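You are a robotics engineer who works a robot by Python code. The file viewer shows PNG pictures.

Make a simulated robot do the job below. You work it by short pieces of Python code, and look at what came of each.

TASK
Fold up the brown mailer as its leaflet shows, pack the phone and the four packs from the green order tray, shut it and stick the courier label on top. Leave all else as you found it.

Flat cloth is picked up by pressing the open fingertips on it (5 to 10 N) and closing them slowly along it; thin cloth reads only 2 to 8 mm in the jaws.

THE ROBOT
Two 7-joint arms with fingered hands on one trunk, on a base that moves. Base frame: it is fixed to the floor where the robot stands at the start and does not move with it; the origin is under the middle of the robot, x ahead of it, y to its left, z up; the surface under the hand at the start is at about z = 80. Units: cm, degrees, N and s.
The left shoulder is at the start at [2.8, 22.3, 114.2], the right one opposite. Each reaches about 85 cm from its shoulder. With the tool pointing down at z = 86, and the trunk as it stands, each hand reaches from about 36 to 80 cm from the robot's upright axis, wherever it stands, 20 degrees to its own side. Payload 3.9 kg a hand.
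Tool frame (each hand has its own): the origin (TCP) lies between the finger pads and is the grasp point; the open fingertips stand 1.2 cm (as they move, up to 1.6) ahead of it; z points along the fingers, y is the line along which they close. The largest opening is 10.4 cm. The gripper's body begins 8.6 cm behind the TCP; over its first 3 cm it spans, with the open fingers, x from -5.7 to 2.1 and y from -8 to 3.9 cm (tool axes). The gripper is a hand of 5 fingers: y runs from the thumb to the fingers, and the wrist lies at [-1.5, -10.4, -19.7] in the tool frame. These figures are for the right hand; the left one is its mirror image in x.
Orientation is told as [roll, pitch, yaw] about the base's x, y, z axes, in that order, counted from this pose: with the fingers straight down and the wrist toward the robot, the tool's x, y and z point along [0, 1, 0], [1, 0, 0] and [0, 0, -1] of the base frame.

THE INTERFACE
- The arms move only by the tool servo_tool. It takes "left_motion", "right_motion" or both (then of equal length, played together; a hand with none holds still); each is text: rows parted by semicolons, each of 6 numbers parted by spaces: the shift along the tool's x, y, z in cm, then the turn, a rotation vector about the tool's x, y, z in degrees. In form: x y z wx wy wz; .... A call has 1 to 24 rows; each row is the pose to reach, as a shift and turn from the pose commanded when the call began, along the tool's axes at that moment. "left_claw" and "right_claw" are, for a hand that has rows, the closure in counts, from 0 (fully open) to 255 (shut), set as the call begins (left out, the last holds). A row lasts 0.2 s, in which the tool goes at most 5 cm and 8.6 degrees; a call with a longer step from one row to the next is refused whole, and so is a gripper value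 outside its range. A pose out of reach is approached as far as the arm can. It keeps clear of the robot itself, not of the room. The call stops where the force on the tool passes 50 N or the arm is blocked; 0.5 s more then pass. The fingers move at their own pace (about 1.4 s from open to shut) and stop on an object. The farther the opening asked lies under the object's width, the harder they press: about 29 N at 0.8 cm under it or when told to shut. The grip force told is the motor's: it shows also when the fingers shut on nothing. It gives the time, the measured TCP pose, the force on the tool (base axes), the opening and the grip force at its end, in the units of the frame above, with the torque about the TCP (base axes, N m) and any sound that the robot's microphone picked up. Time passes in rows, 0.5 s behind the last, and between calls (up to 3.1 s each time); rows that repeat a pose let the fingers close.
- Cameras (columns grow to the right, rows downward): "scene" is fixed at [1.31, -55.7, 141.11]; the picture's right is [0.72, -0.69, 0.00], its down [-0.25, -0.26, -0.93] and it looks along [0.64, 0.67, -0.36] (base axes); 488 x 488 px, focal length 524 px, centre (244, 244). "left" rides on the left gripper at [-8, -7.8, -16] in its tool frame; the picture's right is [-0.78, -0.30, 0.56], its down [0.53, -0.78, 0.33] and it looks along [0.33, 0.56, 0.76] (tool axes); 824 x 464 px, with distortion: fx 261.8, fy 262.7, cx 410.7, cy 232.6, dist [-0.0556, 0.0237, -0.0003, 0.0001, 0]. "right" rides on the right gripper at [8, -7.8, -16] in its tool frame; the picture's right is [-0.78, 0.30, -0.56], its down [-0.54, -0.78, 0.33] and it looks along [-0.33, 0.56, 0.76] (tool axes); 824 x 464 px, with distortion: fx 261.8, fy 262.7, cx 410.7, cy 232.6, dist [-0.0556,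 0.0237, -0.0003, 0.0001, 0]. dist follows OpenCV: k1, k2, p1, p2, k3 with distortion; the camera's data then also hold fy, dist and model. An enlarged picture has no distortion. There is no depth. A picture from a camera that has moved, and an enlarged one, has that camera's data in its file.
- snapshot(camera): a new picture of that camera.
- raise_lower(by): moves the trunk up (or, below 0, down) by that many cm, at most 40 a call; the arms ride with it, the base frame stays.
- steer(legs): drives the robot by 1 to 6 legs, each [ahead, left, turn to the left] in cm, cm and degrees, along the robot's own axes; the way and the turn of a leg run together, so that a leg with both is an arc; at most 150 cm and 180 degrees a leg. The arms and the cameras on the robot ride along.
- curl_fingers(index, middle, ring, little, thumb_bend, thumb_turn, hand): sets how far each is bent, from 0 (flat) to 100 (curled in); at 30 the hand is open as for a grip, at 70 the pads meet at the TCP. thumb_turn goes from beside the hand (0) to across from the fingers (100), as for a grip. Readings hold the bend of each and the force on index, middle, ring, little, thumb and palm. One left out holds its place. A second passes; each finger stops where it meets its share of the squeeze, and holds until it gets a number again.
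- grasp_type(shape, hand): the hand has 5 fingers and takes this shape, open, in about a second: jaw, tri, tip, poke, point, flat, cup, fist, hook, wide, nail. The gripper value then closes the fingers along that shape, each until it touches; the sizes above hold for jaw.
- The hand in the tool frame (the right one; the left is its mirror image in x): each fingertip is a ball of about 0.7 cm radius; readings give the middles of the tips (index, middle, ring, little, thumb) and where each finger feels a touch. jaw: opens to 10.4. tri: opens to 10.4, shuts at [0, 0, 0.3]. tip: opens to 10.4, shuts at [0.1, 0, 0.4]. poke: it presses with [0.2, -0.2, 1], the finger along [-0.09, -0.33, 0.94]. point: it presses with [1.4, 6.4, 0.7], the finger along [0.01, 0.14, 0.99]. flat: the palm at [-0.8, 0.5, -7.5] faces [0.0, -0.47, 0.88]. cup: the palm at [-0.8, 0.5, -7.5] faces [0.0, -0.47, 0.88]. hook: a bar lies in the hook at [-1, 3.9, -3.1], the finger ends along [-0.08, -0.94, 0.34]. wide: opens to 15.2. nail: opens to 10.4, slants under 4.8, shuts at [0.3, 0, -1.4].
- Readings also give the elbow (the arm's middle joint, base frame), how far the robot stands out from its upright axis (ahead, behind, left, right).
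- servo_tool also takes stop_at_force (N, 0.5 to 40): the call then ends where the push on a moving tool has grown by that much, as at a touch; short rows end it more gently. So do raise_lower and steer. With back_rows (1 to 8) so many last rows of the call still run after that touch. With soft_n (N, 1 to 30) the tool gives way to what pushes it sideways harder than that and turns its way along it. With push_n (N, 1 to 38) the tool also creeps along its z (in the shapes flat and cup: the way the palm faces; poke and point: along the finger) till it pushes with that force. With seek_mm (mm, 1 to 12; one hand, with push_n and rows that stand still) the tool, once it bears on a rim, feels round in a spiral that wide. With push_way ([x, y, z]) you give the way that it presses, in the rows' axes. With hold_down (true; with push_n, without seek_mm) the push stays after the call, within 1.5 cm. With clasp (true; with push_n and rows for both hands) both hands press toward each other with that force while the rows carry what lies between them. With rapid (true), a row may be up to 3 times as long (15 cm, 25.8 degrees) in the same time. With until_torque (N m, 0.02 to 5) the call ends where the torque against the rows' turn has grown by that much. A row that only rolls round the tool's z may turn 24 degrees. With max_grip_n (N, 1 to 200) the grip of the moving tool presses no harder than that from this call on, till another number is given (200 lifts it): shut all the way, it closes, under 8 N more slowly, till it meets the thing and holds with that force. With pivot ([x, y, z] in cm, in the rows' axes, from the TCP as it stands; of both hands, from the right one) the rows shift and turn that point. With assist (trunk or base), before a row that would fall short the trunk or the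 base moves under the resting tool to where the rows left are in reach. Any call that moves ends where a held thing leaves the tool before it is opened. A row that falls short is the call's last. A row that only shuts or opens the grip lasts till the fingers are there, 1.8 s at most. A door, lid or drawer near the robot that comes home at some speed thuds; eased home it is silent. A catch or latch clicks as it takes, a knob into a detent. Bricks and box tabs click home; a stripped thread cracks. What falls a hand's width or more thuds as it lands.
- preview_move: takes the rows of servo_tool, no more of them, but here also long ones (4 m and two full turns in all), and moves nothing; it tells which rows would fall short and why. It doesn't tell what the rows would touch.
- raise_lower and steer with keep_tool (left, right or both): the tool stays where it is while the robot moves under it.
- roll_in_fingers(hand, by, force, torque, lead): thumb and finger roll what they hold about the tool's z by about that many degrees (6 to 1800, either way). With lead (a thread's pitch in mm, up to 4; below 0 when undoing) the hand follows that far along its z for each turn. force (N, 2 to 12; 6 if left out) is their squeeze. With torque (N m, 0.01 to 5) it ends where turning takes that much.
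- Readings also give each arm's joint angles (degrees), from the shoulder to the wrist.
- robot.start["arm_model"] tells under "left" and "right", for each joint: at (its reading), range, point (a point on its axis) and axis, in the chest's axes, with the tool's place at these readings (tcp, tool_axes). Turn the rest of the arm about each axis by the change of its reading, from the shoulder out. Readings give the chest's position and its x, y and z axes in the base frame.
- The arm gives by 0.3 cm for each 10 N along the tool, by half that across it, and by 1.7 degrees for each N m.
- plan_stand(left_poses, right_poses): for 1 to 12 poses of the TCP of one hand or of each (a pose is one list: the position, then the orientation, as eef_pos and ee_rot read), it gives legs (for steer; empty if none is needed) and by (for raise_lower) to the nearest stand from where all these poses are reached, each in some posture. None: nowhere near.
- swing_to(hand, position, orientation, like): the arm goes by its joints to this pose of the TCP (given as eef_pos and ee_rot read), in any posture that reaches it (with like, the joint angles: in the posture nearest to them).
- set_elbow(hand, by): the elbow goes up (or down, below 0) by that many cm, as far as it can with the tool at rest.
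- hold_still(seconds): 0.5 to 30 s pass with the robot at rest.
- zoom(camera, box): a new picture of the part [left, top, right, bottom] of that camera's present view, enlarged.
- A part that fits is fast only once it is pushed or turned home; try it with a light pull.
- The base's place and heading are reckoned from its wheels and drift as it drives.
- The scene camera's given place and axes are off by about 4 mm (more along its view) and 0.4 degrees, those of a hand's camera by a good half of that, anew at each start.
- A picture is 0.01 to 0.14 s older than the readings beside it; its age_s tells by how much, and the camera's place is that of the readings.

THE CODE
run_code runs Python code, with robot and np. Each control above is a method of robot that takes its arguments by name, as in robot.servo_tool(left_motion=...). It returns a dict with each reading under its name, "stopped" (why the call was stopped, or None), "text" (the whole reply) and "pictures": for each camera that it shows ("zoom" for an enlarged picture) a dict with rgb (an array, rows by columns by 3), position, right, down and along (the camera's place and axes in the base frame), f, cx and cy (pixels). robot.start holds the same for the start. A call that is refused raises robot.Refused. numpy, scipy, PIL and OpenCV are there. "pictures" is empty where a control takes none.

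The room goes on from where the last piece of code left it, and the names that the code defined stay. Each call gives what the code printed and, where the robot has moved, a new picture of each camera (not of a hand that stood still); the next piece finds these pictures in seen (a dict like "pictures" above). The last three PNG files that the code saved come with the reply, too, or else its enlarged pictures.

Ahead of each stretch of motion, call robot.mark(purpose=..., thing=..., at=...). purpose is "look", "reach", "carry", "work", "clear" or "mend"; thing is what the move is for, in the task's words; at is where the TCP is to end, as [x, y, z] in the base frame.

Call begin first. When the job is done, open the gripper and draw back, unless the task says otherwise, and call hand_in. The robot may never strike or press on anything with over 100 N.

Request:
begin()

```text
The code runs in /workdir/runs/start0.
t: 0.0
left_eef_pos: [55.01, 25.02, 104.96]
left_ee_rot: [0.0, 0.1, 0.0]
left_contact_force: [-0.6, -0.4, -0.4]
left_wrist_torque: [0.0, 0.02, -0.03]
left_opening: 10.34
left_grip_force: 0.1
left_shape: jaw
left_bend: [30.0, 30.0, 30.0, 30.0, 30.0, 97.0]
left_finger forces: [0.1, 0.1, 0.0, 0.0, 0.1, 0.0]
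left_fingertips: [[-0.65, 5.76, 0.27], [1.04, 5.92, 0.45], [2.73, 6.04, -0.06], [4.29, 5.75, -1.91], [0.02, -5.92, 0.14]]
left_joint angles: [61.3, 22.5, -13.2, 101.4, 28.3, -115.2, 18.1]
left_elbow: [29.54, 34.08, 99.74]
right_eef_pos: [45.37, -13.92, 100.3]
right_ee_rot: [0.0, 0.2, -0.1]
right_contact_force: [0.4, 0.8, 0.8]
right_wrist_torque: [-0.03, 0.03, -0.02]
right_opening: 10.37
right_grip_force: 0.1
right_shape: jaw
right_bend: [30.0, 30.0, 30.0, 30.0, 30.0, 97.0]
right_finger forces: [0.0, 0.0, 0.0, 0.0, 0.0, 0.0]
right_fingertips: [[0.61, 5.81, 0.31], [-1.15, 5.93, 0.39], [-2.75, 5.91, -0.01], [-4.34, 5.66, -1.89], [0.03, -5.86, 0.14]]
right_joint angles: [82.0, 42.6, -64.4, 124.1, -124.2, 99.7, -109.5]
right_elbow: [27.78, -43.29, 109.99]
trunk travel left (down, up): [-25.9, 13.2]
robot x, y, heading: [-0.17, 0.18, 0.1]
stands out: [62.6, 38.9, 41.4, 50.5]
chest position: [-0.93, -0.03, 114.43]
chest axes: [[0.9978, 0.0, -0.0656], [0.0, 1.0, 0.0], [0.0656, 0.0, 0.9978]]
at 0 s; pictures: scene, right, left
```

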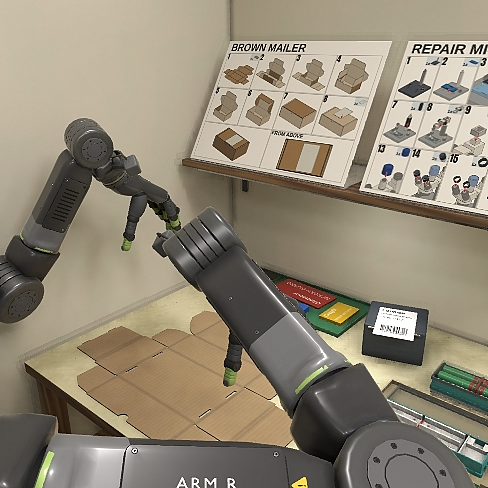

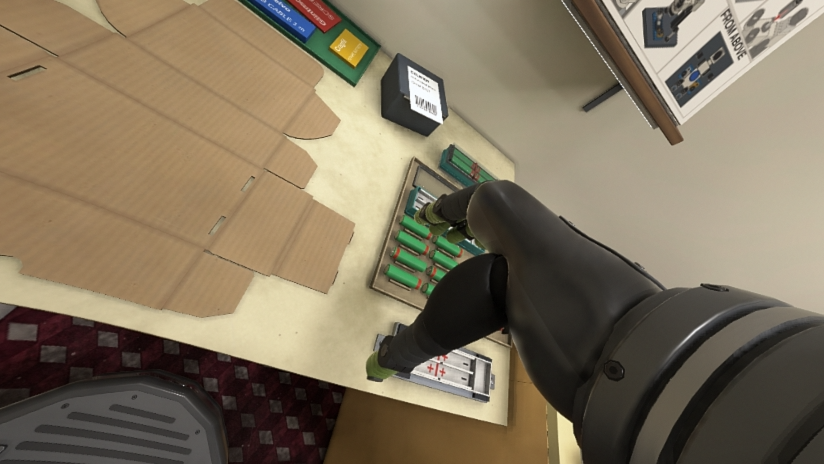

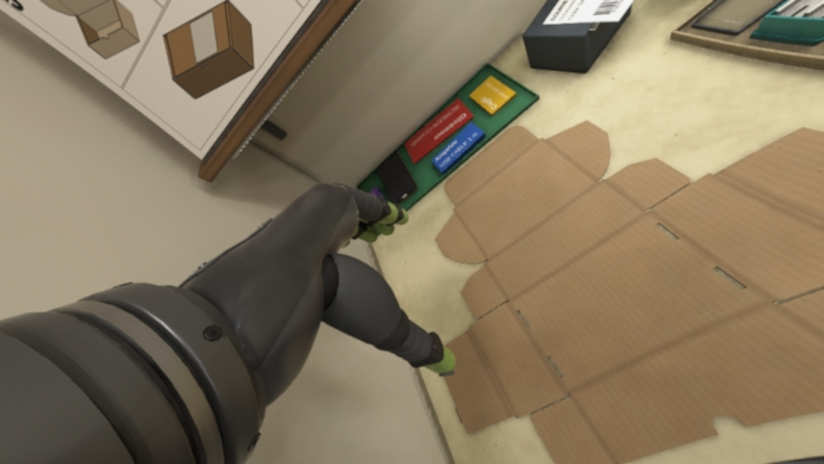

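```python
import os, time
from PIL import Image
print(os.getcwd())
print(robot.start.keys())
print(robot.start['arm_model'])
r=robot.zoom(camera='scene', box=[185,30,395,195])
print(r.keys()); print({k:(v if k!='rgb' else v.shape) for k,v in r['pictures']['zoom'].items()})
Image.fromarray(r['pictures']['zoom']['rgb']).save('leaf.png')
```

```text
/workdir/runs/start0
dict_keys(['stopped', 'text', 't', 'left_eef_pos', 'left_ee_rot', 'left_contact_force', 'left_wrist_torque', 'left_opening', 'left_grip_force', 'left_shape', 'left_bend', 'left_finger forces', 'left_fingertips', 'left_joint angles', 'left_elbow', 'right_eef_pos', 'right_ee_rot', 'right_contact_force', 'right_wrist_torque', 'right_opening', 'right_grip_force', 'right_shape', 'right_bend', 'right_finger forces', 'right_fingertips', 'right_joint angles', 'right_elbow', 'trunk travel left (down, up)', 'robot x, y, heading', 'stands out', 'chest position', 'chest axes', 'pictures', 'arm_model'])
{'left': {'at': [61.25, 22.47, -13.16, 101.36, 28.29, -115.22, 18.14], 'range': [[-66.0, 170.0], [-23.0, 147.0], [-147.0, 147.0], [2.0, 144.0], [-164.0, 164.0], [-115.0, 115.0], [-172.0, 172.0]], 'point': [[3.8, 15.35, 0.05], [3.8, 22.3, 0.05], [11.77, 26.06, -4.3], [31.46, 34.4, -12.84], [36.87, 32.35, -4.83], [44.54, 26.56, 13.35], [48.13, 26.55, 9.18]], 'axis': [[0.0, -1.0, 0.0], [0.4795, 0.0, 0.8775], [-0.8109, -0.3822, 0.4431], [0.2174, -0.8998, -0.3783], [-0.3729, 0.2816, -0.8841], [-0.236, -0.9503, -0.2031], [-0.6529, 0.0003, 0.7574]], 'slides': [False, False, False, False, False, False, False], 'tcp': [56.25, 25.05, -5.65], 'tool_axes': [[0.0002, 1.0, -0.0002], [0.9978, -0.0002, 0.0656], [0.0656, -0.0002, -0.9978]]}, 'right': {'at': [81.99, 42.6, -64.35, 124.14, -124.21, 99.66, -109.49], 'range': [[-66.0, 170.0],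 [-23.0, 147.0], [-147.0, 147.0], [2.0, 144.0], [-164.0, 164.0], [-115.0, 115.0], [-172.0, 172.0]], 'point': [[3.8, -15.35, 0.05], [3.8, -22.31, 0.05], [10.97, -28.96, -0.94], [29.02, -43.15, -2.58], [32.33, -34.54, 0.96], [35.21, -15.43, 7.99], [38.8, -15.44, 3.83]], 'axis': [[0.0, -1.0, 0.0], [-0.1376, 0.0, -0.9905], [0.7291, -0.6769, -0.1013], [-0.1662, -0.3186, 0.9332], [0.1404, 0.9291, 0.3422], [-0.7137, 0.3345, -0.6154], [0.6529, -0.0003, -0.7574]], 'slides': [False, False, False, False, False, False, False], 'tcp': [46.93, -13.94, -11.0], 'tool_axes': [[0.0009, 1.0, 0.0004], [0.9978, -0.0009, 0.0656], [0.0656, 0.0003, -0.9978]]}}
dict_keys(['stopped', 'text', '2.32 times; it has an f, cx and cy of its own', 'pictures'])
{'position': array([  1.31, -55.7 , 141.11]), 'right': array([ 0.7231, -0.6907,  0.    ]), 'down': array([-0.2499, -0.2616, -0.9323]), 'along': array([ 0.6439,  0.6742, -0.3617]), 'f': 1216.7, 'cx': 137.1, 'cy': 549.6, 'age_s': 0.064, 'rgb': (488, 488, 3)}
at 0 s; pictures: leaf.png
```

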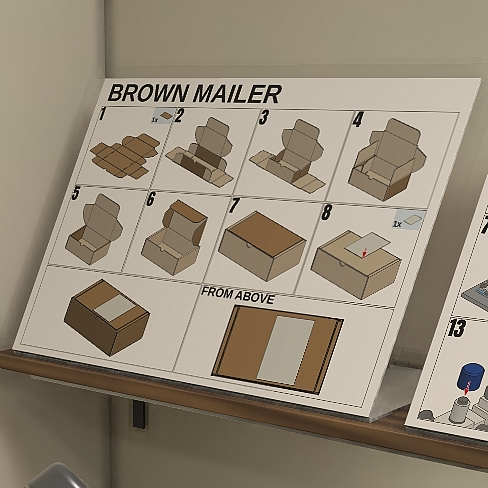

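```python
def Z(cam, box, name=None, scale=None):
    r=robot.zoom(camera=cam, box=box); p=r['pictures']['zoom']
    if name:
        im=Image.fromarray(p['rgb'])
        if scale: im=im.resize((int(im.width*scale),int(im.height*scale)),Image.LANCZOS)
        im.save(name)
    return p
Z('scene',[215,45,300,130],'a.png',2)
Z('scene',[295,45,380,130],'b.png',2)
Z('scene',[200,95,290,185],'c.png',2)
```

```text
at 0 s; pictures: a.png, b.png, c.png
```

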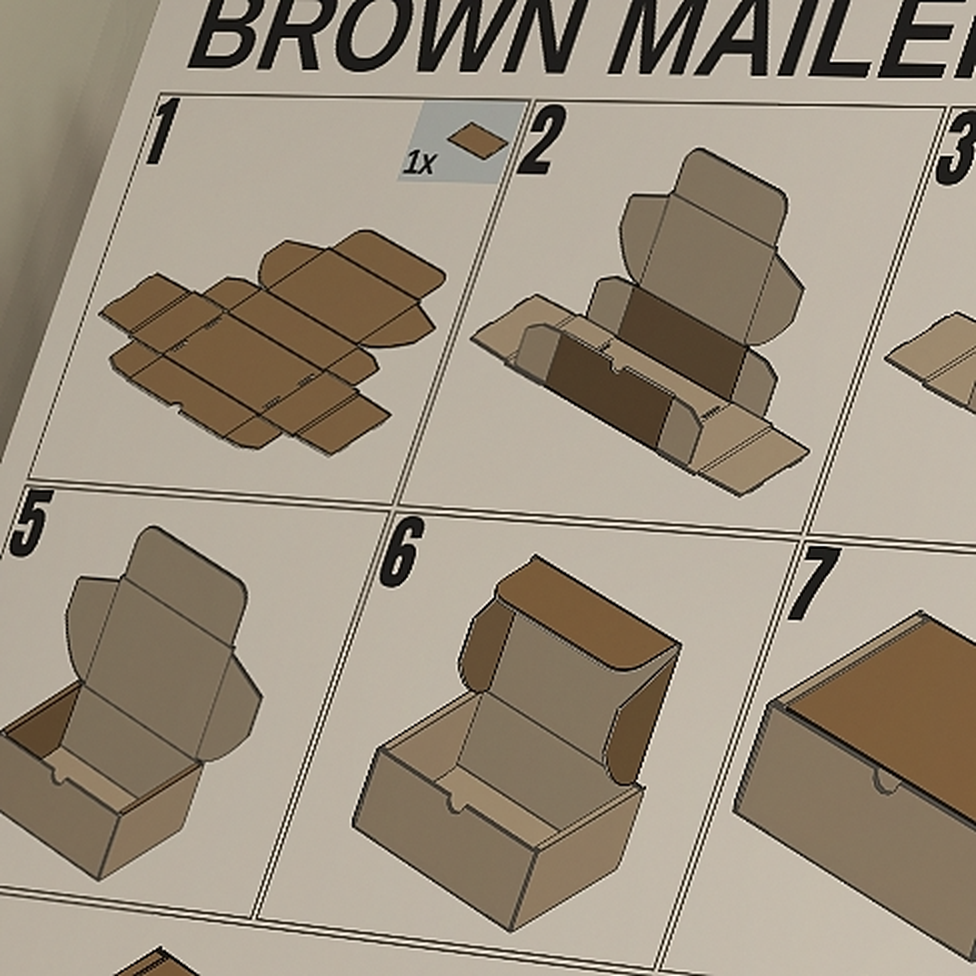

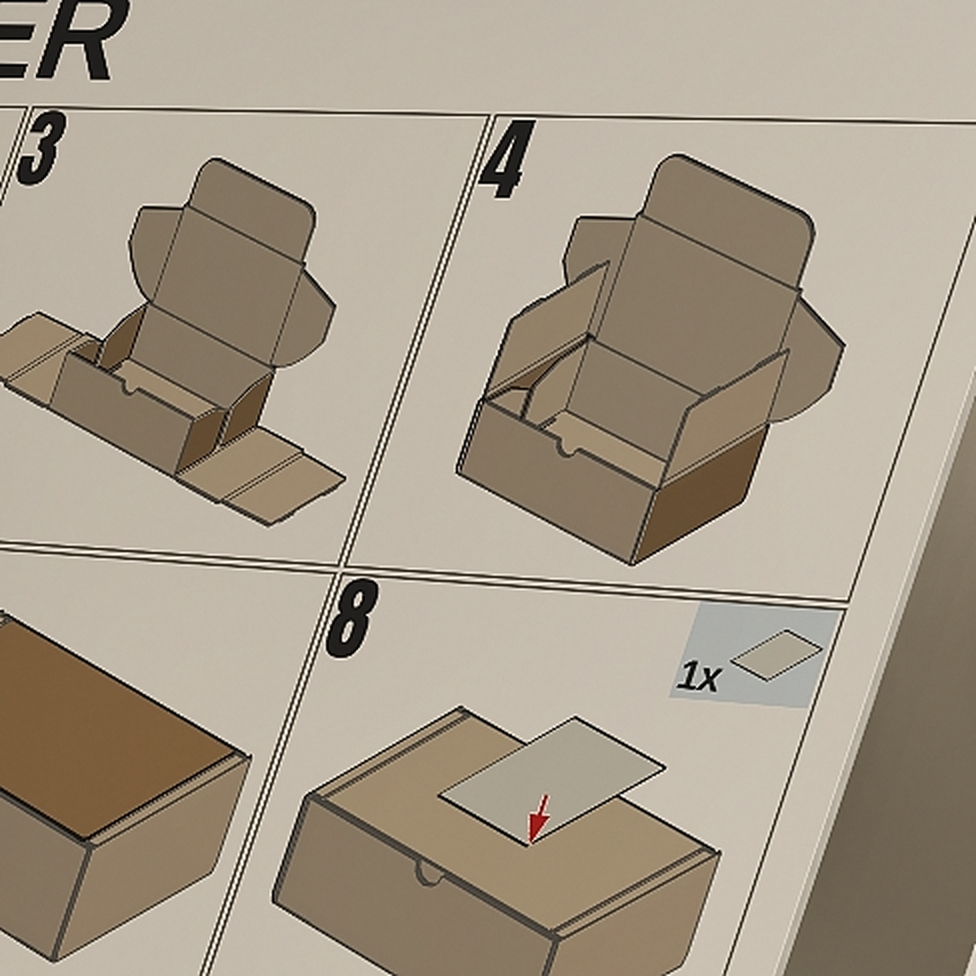

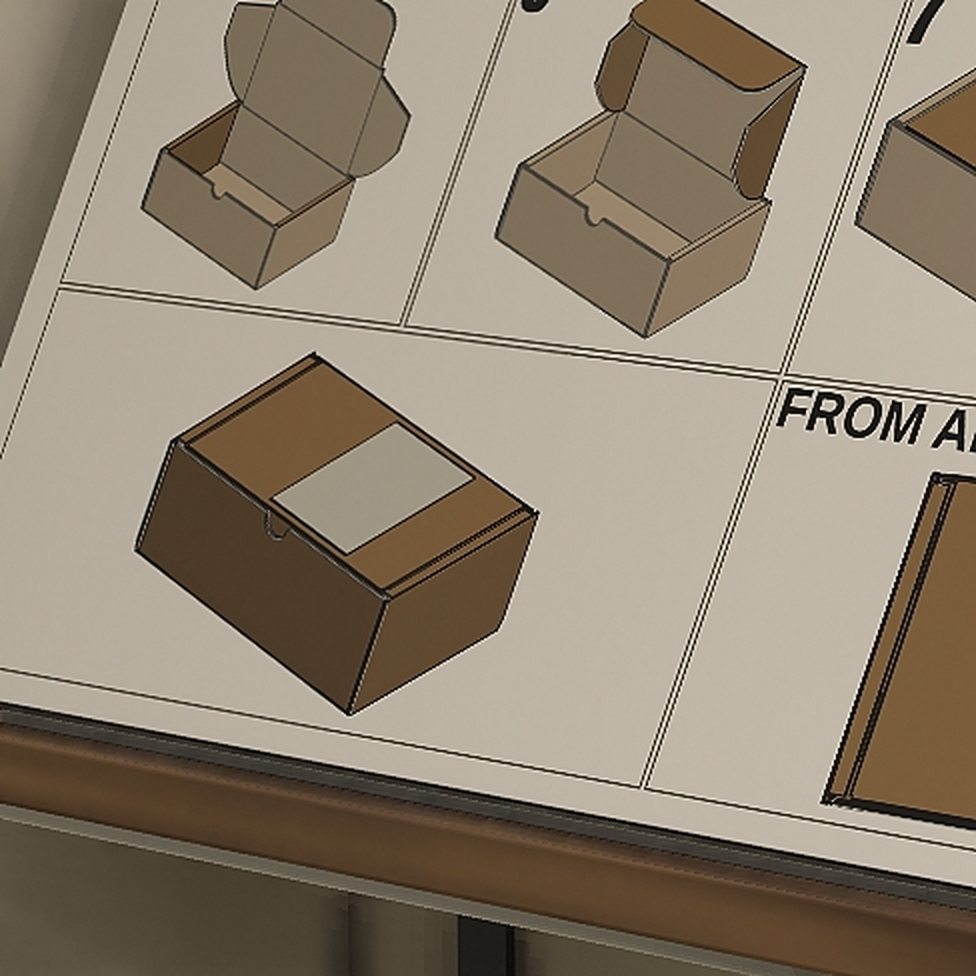

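```python
Z('scene',[270,95,360,185],'a.png',2)
Z('scene',[255,255,375,375],'b.png',2)
Z('scene',[345,280,445,380],'c.png',2)
```

```text
at 0 s; pictures: a.png, b.png, c.png
```

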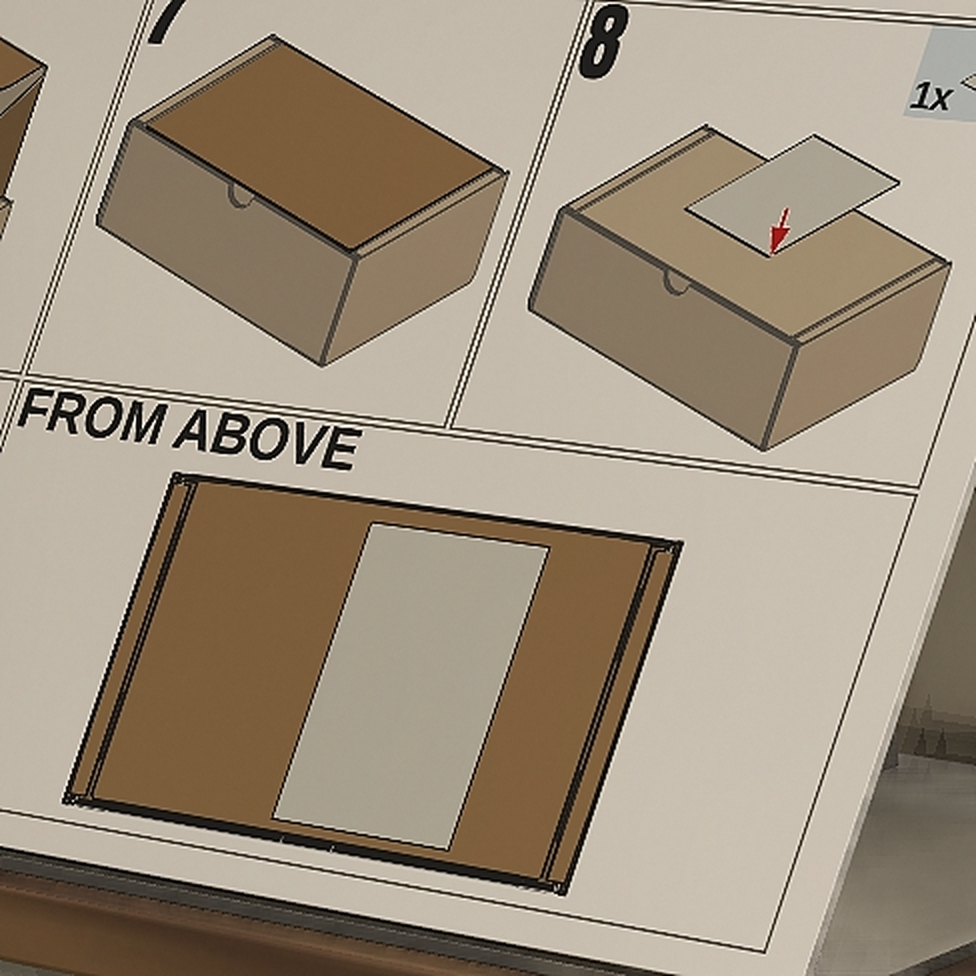

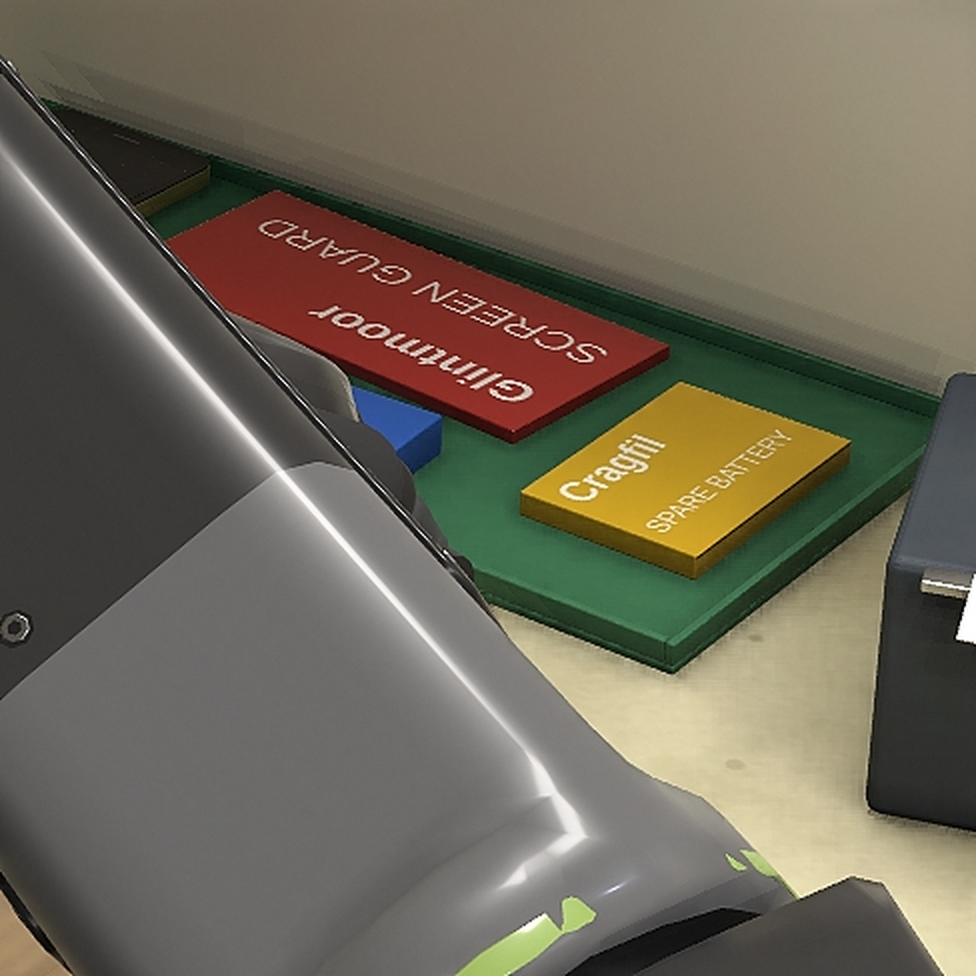

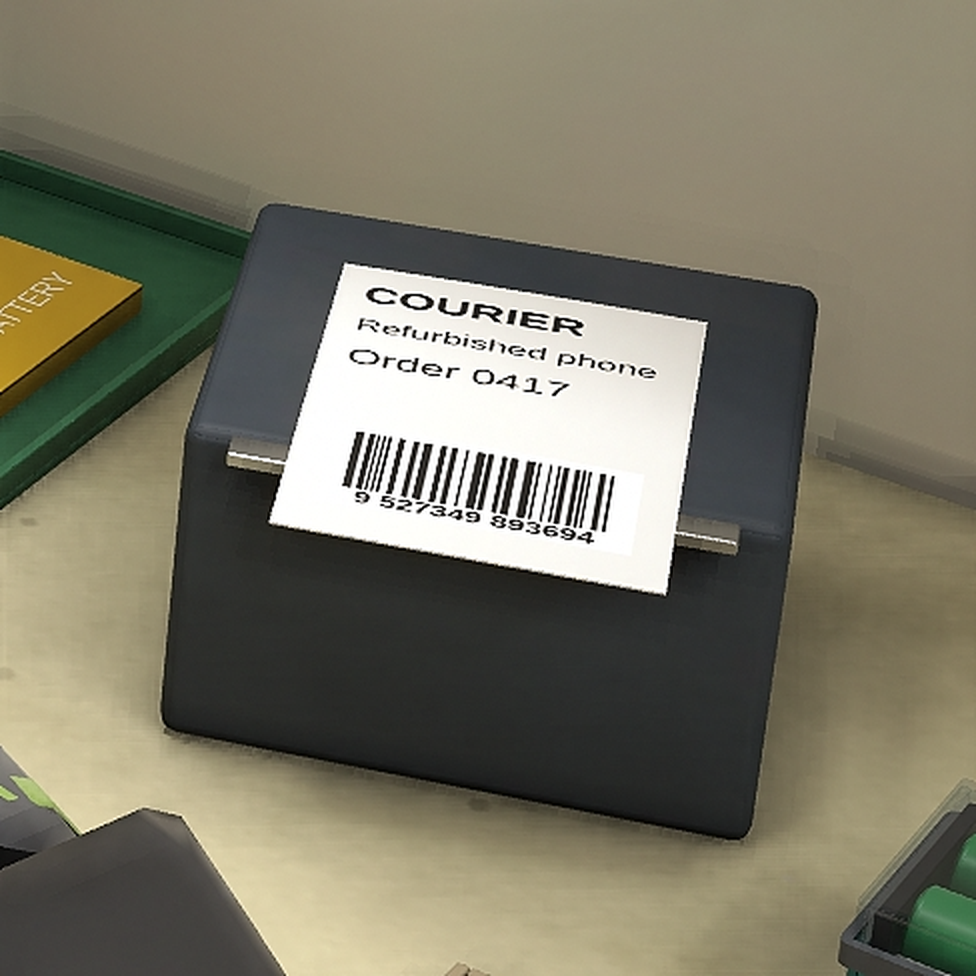

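```python
import cv2
from scipy.spatial.transform import Rotation as Rot
S0=robot.start
for c,p in S0['pictures'].items(): print(c,{k:(v if k!='rgb' else v.shape) for k,v in p.items()})
def proj(p,P):
    P=np.asarray(P,float); d=P-np.array(p['position'])
    z=d@np.array(p['along']); x=d@np.array(p['right'])/z; y=d@np.array(p['down'])/z
    fy=p.get('fy',p['f'])
    if 'dist' in p and p['dist'] is not None:
        k1,k2,p1,p2,k3=p['dist']; r2=x*x+y*y; k=1+k1*r2+k2*r2**2+k3*r2**3
        x,y=x*k+2*p1*x*y+p2*(r2+2*x*x), y*k+p1*(r2+2*y*y)+2*p2*x*y
    u=p['f']*x+p['cx']; v=fy*y+p['cy']
    u=np.where(z>0.5,u,-1e4)
    return np.stack([u,v],-1)
def ray(p,u,v):
    fy=p.get('fy',p['f'])
    if 'dist' in p and p['dist'] is not None:
        K=np.array([[p['f'],0,p['cx']],[0,fy,p['cy']],[0,0,1]])
        x,y=cv2.undistortPointsIter(np.array([[[u,v]]],float),K,np.array(p['dist'],float),None,None,(3,50,1e-9))[0,0]
    else: x=(u-p['cx'])/p['f']; y=(v-p['cy'])/fy
    d=np.array(p['along'])+x*np.array(p['right'])+y*np.array(p['down'])
    return np.array(p['position']),d/np.linalg.norm(d)
def hit(p,u,v,z=80):
    o,d=ray(p,u,v); return o+d*(z-o[2])/d[2]
def tri(obs):
    A=np.zeros((3,3));b=np.zeros(3);L=[]
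    for p,u,v in obs:
        o,d=ray(p,u,v);M=np.eye(3)-np.outer(d,d);A+=M;b+=M@o;L.append((o,M))
    X=np.linalg.solve(A,b); return X,[round(float(np.linalg.norm(M@(X-o))),2) for o,M in L]
def ortho(p,x0,x1,y0,y1,z,s=12,grid=5):
    xs=x1-(np.arange(int((x1-x0)*s))+.5)/s; ys=y1-(np.arange(int((y1-y0)*s))+.5)/s
    X,Y=np.meshgrid(xs,ys,indexing='ij'); uv=proj(p,np.stack([X,Y,np.full_like(X,z)],-1)).astype(np.float32)
    im=cv2.remap(np.ascontiguousarray(p['rgb']),uv[...,0],uv[...,1],cv2.INTER_CUBIC)
    if grid:
        ov=im.copy()
        for x in range(int(np.ceil(x0/grid)*grid),int(x1)+1,grid):
            r=int((x1-x)*s); cv2.line(ov,(0,r),(im.shape[1],r),(0,255,255),1)
        for y in range(int(np.ceil(y0/grid)*grid),int(y1)+1,grid):
            c=int((y1-y)*s); cv2.line(ov,(c,0),(c,im.shape[0]),(0,255,255),1)
        im=cv2.addWeighted(im,.75,ov,.25,0)
        for x in range(int(np.ceil(x0/grid)*grid),int(x1)+1,grid):
            cv2.putText(im,str(x),(0,int((x1-x)*s)),0,.4,(255,0,0),1)
        for y in range(int(np.ceil(y0/grid)*grid),int(y1)+1,grid):
            cv2.putText(im,str(y),(int((y1-y)*s),12),0,.4,(255,0,0),1)
    return im
def sv(im,n): Image.fromarray(im).save(n)
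for c,n in (('left','a'),('right','b'),('scene','c')):
    sv(ortho(S0['pictures'][c],20,100,-35,60,80,11),n+'.png')
```

```text
scene {'position': array([  1.31, -55.7 , 141.11]), 'right': array([ 0.7231, -0.6907,  0.    ]), 'down': array([-0.2499, -0.2616, -0.9323]), 'along': array([ 0.6439,  0.6742, -0.3617]), 'f': 523.6, 'cx': 244.0, 'cy': 244.0, 'age_s': 0.064, 'rgb': (488, 488, 3)}
right {'position': array([ 37.4 ,  -5.79, 116.28]), 'right': array([ 0.2955, -0.7766,  0.5565]), 'down': array([-0.779 , -0.533 , -0.3302]), 'along': array([ 0.553 , -0.336 , -0.7624]), 'f': 261.8, 'cx': 410.7, 'cy': 232.6, 'fy': 262.7, 'dist': array([-0.0556,  0.0237, -0.0003,  0.0001,  0.    ]), 'model': 'radial', 'age_s': 0.032, 'rgb': (464, 824, 3)}
left {'position': array([ 47.33,  16.87, 120.92]), 'right': array([-0.2966, -0.7756, -0.5572]), 'down': array([-0.7776,  0.5349, -0.3305]), 'along': array([ 0.5545,  0.3352, -0.7617]), 'f': 261.8, 'cx': 410.7, 'cy': 232.6, 'fy': 262.7, 'dist': array([-0.0556,  0.0237, -0.0003,  0.0001,  0.    ]), 'model': 'radial', 'age_s': 0.036, 'rgb': (464, 824, 3)}
at 0 s; pictures: a.png, b.png, c.png
```

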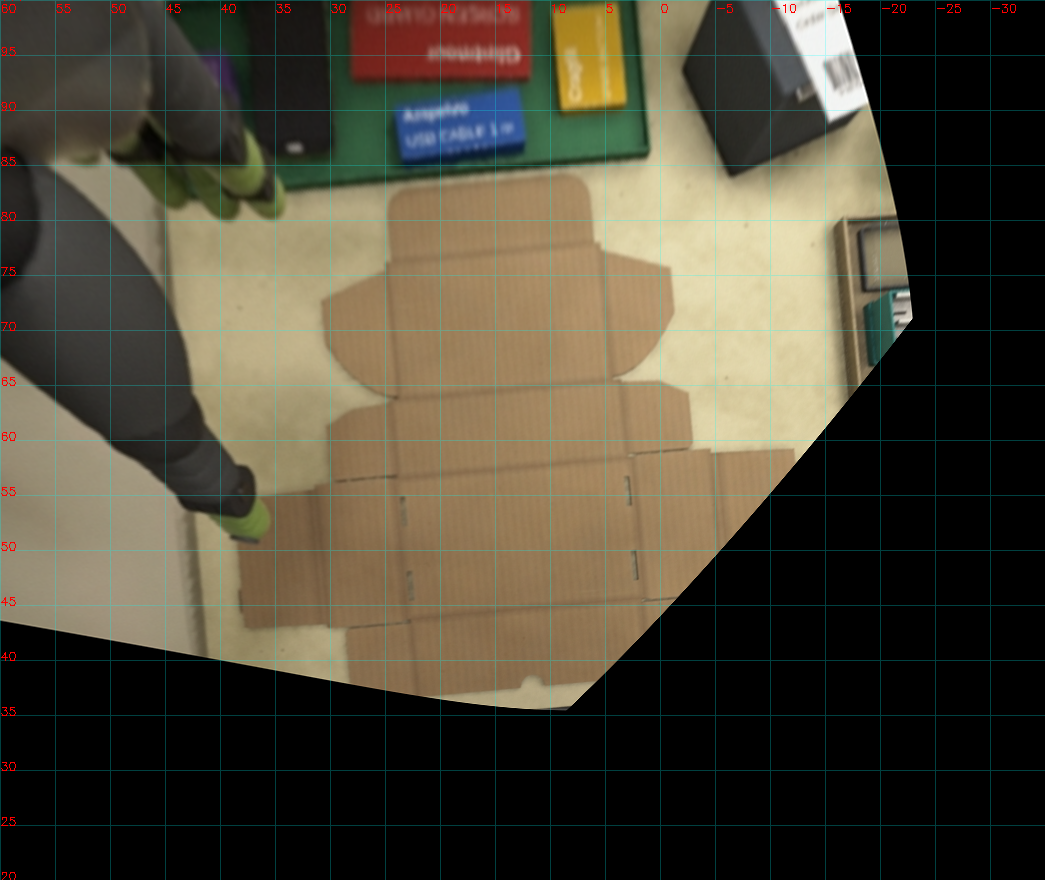

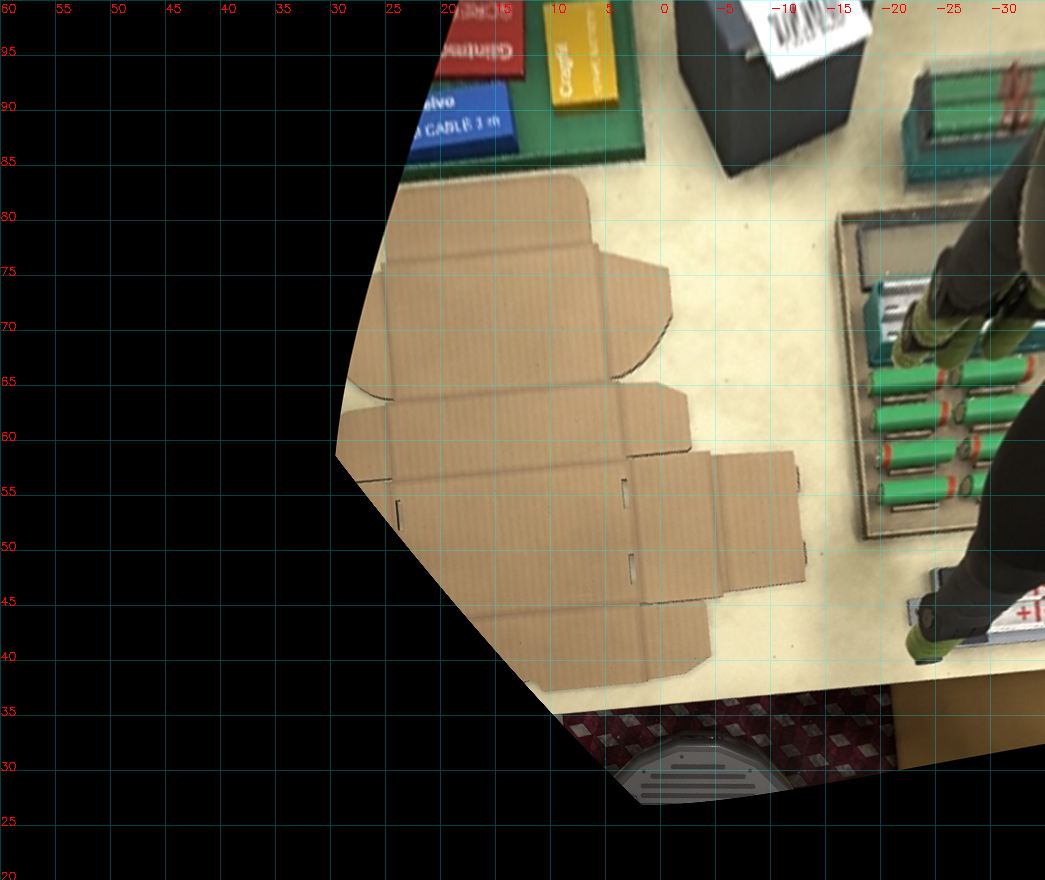

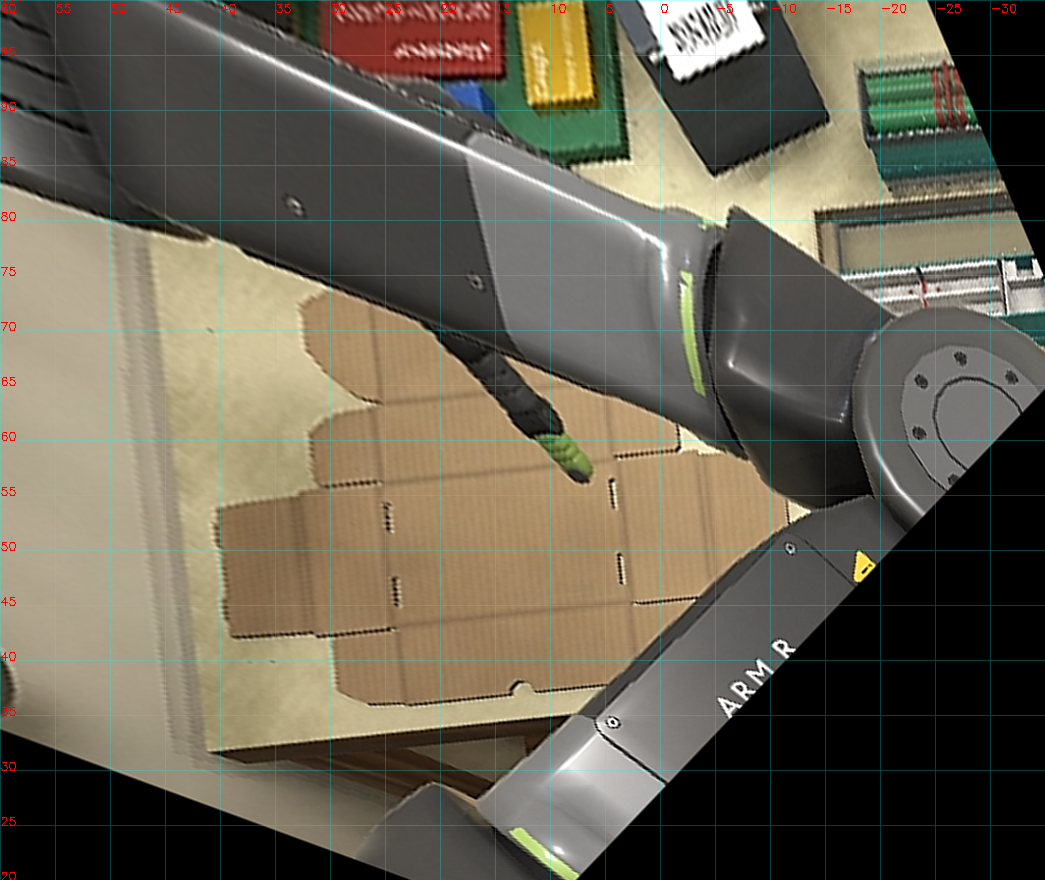

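```python
p=Z('scene',[60,300,210,450],'a.png',2); 
p=Z('right',[130,100,400,330],'b.png',1.3);print(p['rgb'].shape)
p=Z('left',[420,230,700,464],'c.png',1.3)
```

```text
(460, 824, 3)
at 0 s; pictures: a.png, b.png, c.png
```

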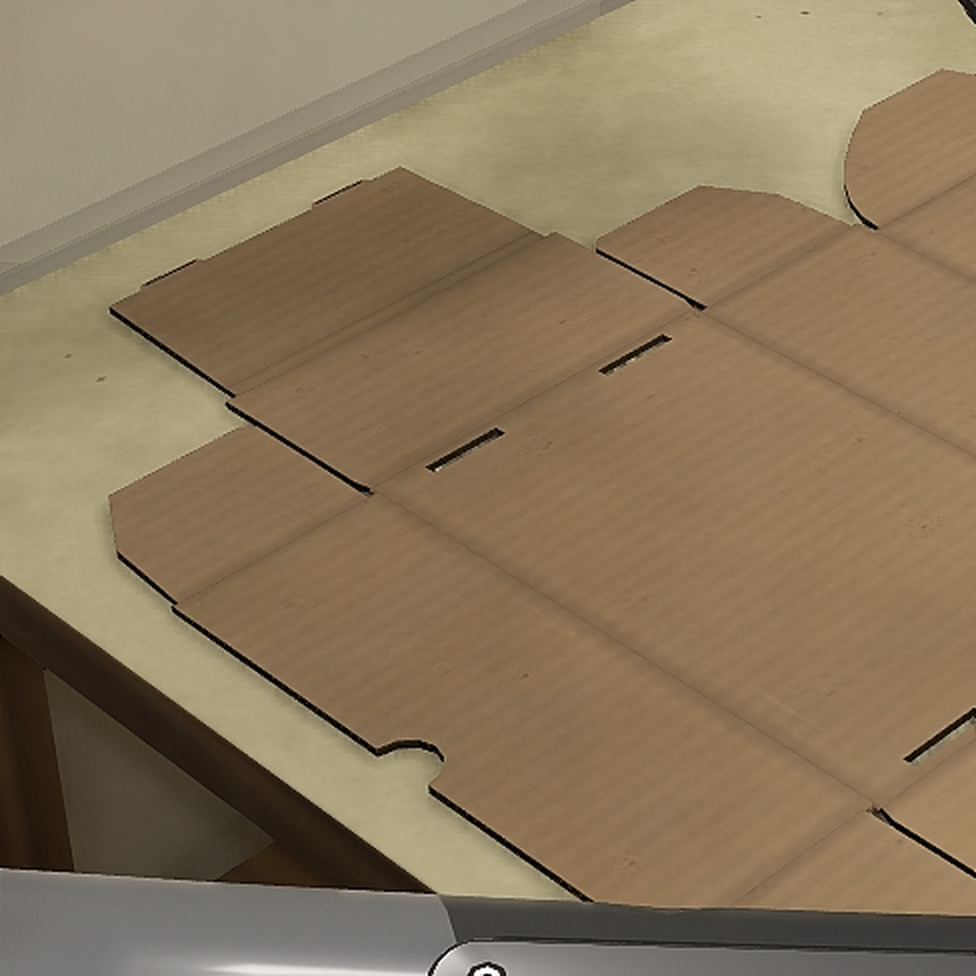

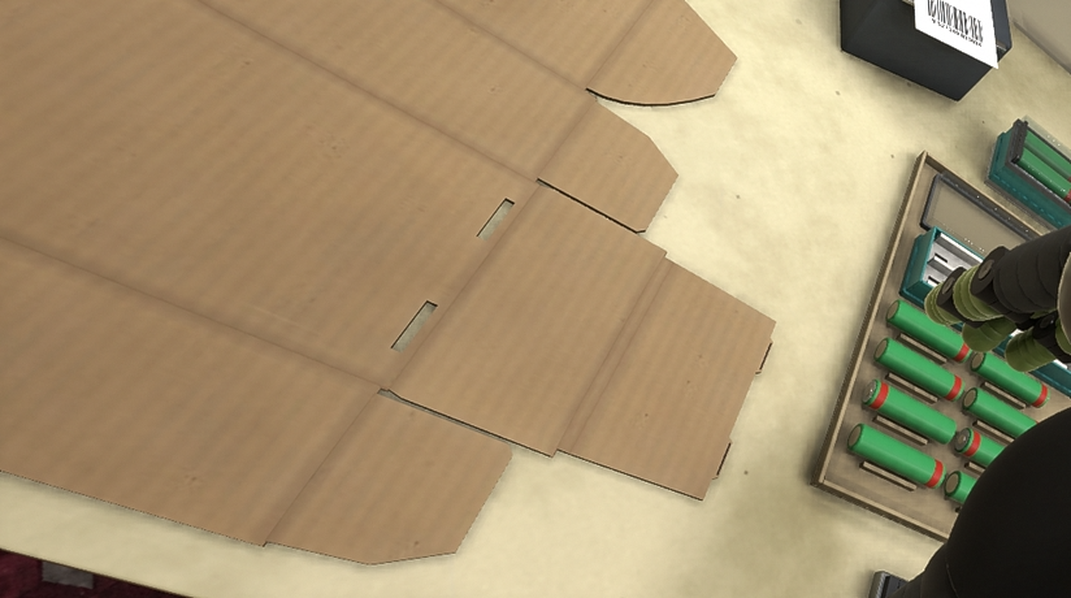

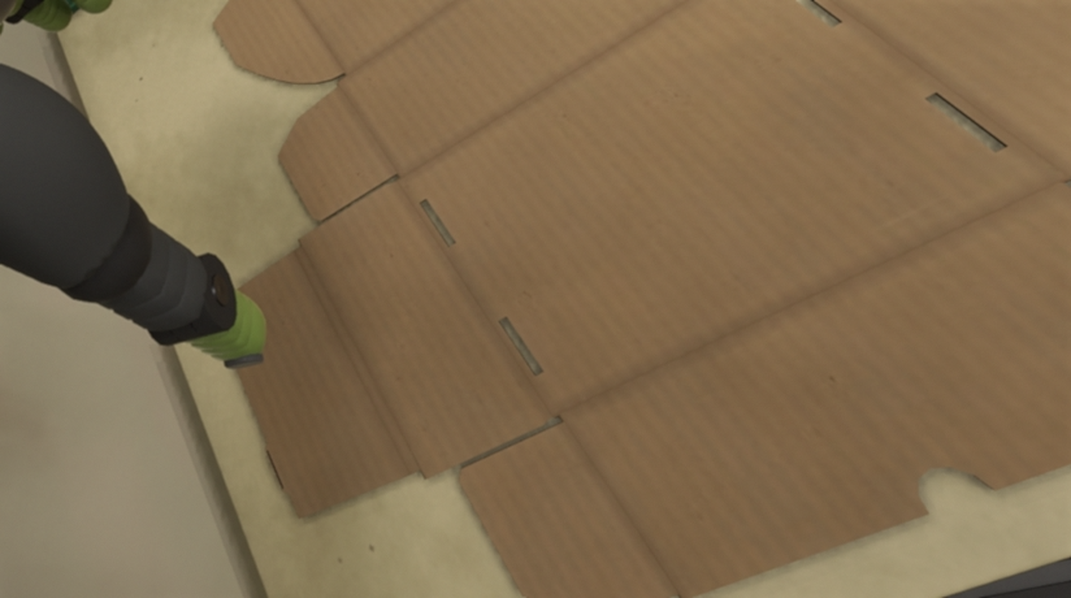

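```python
def mosaic(cam, base, x0,x1,y0,y1,z,s=20,grid=2,n=(2,2),keep=None):
    # sharp ortho from zooms
    H=int((x1-x0)*s);W=int((y1-y0)*s);out=np.zeros((H,W,3),np.uint8)
    xs=x1-(np.arange(H)+.5)/s; ys=y1-(np.arange(W)+.5)/s
    X,Y=np.meshgrid(xs,ys,indexing='ij');P=np.stack([X,Y,np.full_like(X,z)],-1)
    uv0=proj(base,P); h,w=base['rgb'].shape[:2]
    ok=(uv0[...,0]>=0)&(uv0[...,0]<w)&(uv0[...,1]>=0)&(uv0[...,1]<h)
    for i in range(n[0]):
        for j in range(n[1]):
            sl=(slice(i*H//n[0],(i+1)*H//n[0]),slice(j*W//n[1],(j+1)*W//n[1]))
            m=ok[sl]
            if m.sum()<10: continue
            u=uv0[sl][m]; b=[max(0,int(u[:,0].min())-8),max(0,int(u[:,1].min())-8),min(w,int(u[:,0].max())+8),min(h,int(u[:,1].max())+8)]
            try: p=robot.zoom(camera=cam,box=b)['pictures']['zoom']
            except Exception as e: print(e); continue
            if keep is not None: keep.append(p)
            uv=proj(p,P[sl]).astype(np.float32)
            out[sl]=cv2.remap(np.ascontiguousarray(p['rgb']),uv[...,0],uv[...,1],cv2.INTER_CUBIC)
    return addgrid(out,x0,x1,y0,y1,s,grid) if grid else out
def addgrid(im,x0,x1,y0,y1,s,grid):
    ov=im.copy()
    gx=np.arange(np.ceil(x0/grid)*grid,x1+1e-6,grid);gy=np.arange(np.ceil(y0/grid)*grid,y1+1e-6,grid)
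    for x in gx: r=int((x1-x)*s); cv2.line(ov,(0,r),(im.shape[1],r),(0,255,255),1)
    for y in gy: c=int((y1-y)*s); cv2.line(ov,(c,0),(c,im.shape[0]),(0,255,255),1)
    im=cv2.addWeighted(im,.85,ov,.15,0)
    for x in gx: cv2.putText(im,'%g'%x,(0,int((x1-x)*s)),0,.4,(255,0,0),1)
    for y in gy: cv2.putText(im,'%g'%y,(int((y1-y)*s),12),0,.4,(255,0,0),1)
    return im
K0={'left':[],'right':[],'scene':[]}
M0={}
for c,n in (('left','a'),('right','b'),('scene','c')):
    M0[c]=mosaic(c,S0['pictures'][c],32,87,-16,44,80.3,20,0,(3,3),K0[c])
    sv(addgrid(M0[c],32,87,-16,44,20,5),n+'.png')
```

```text
at 0 s; pictures: a.png, b.png, c.png
```

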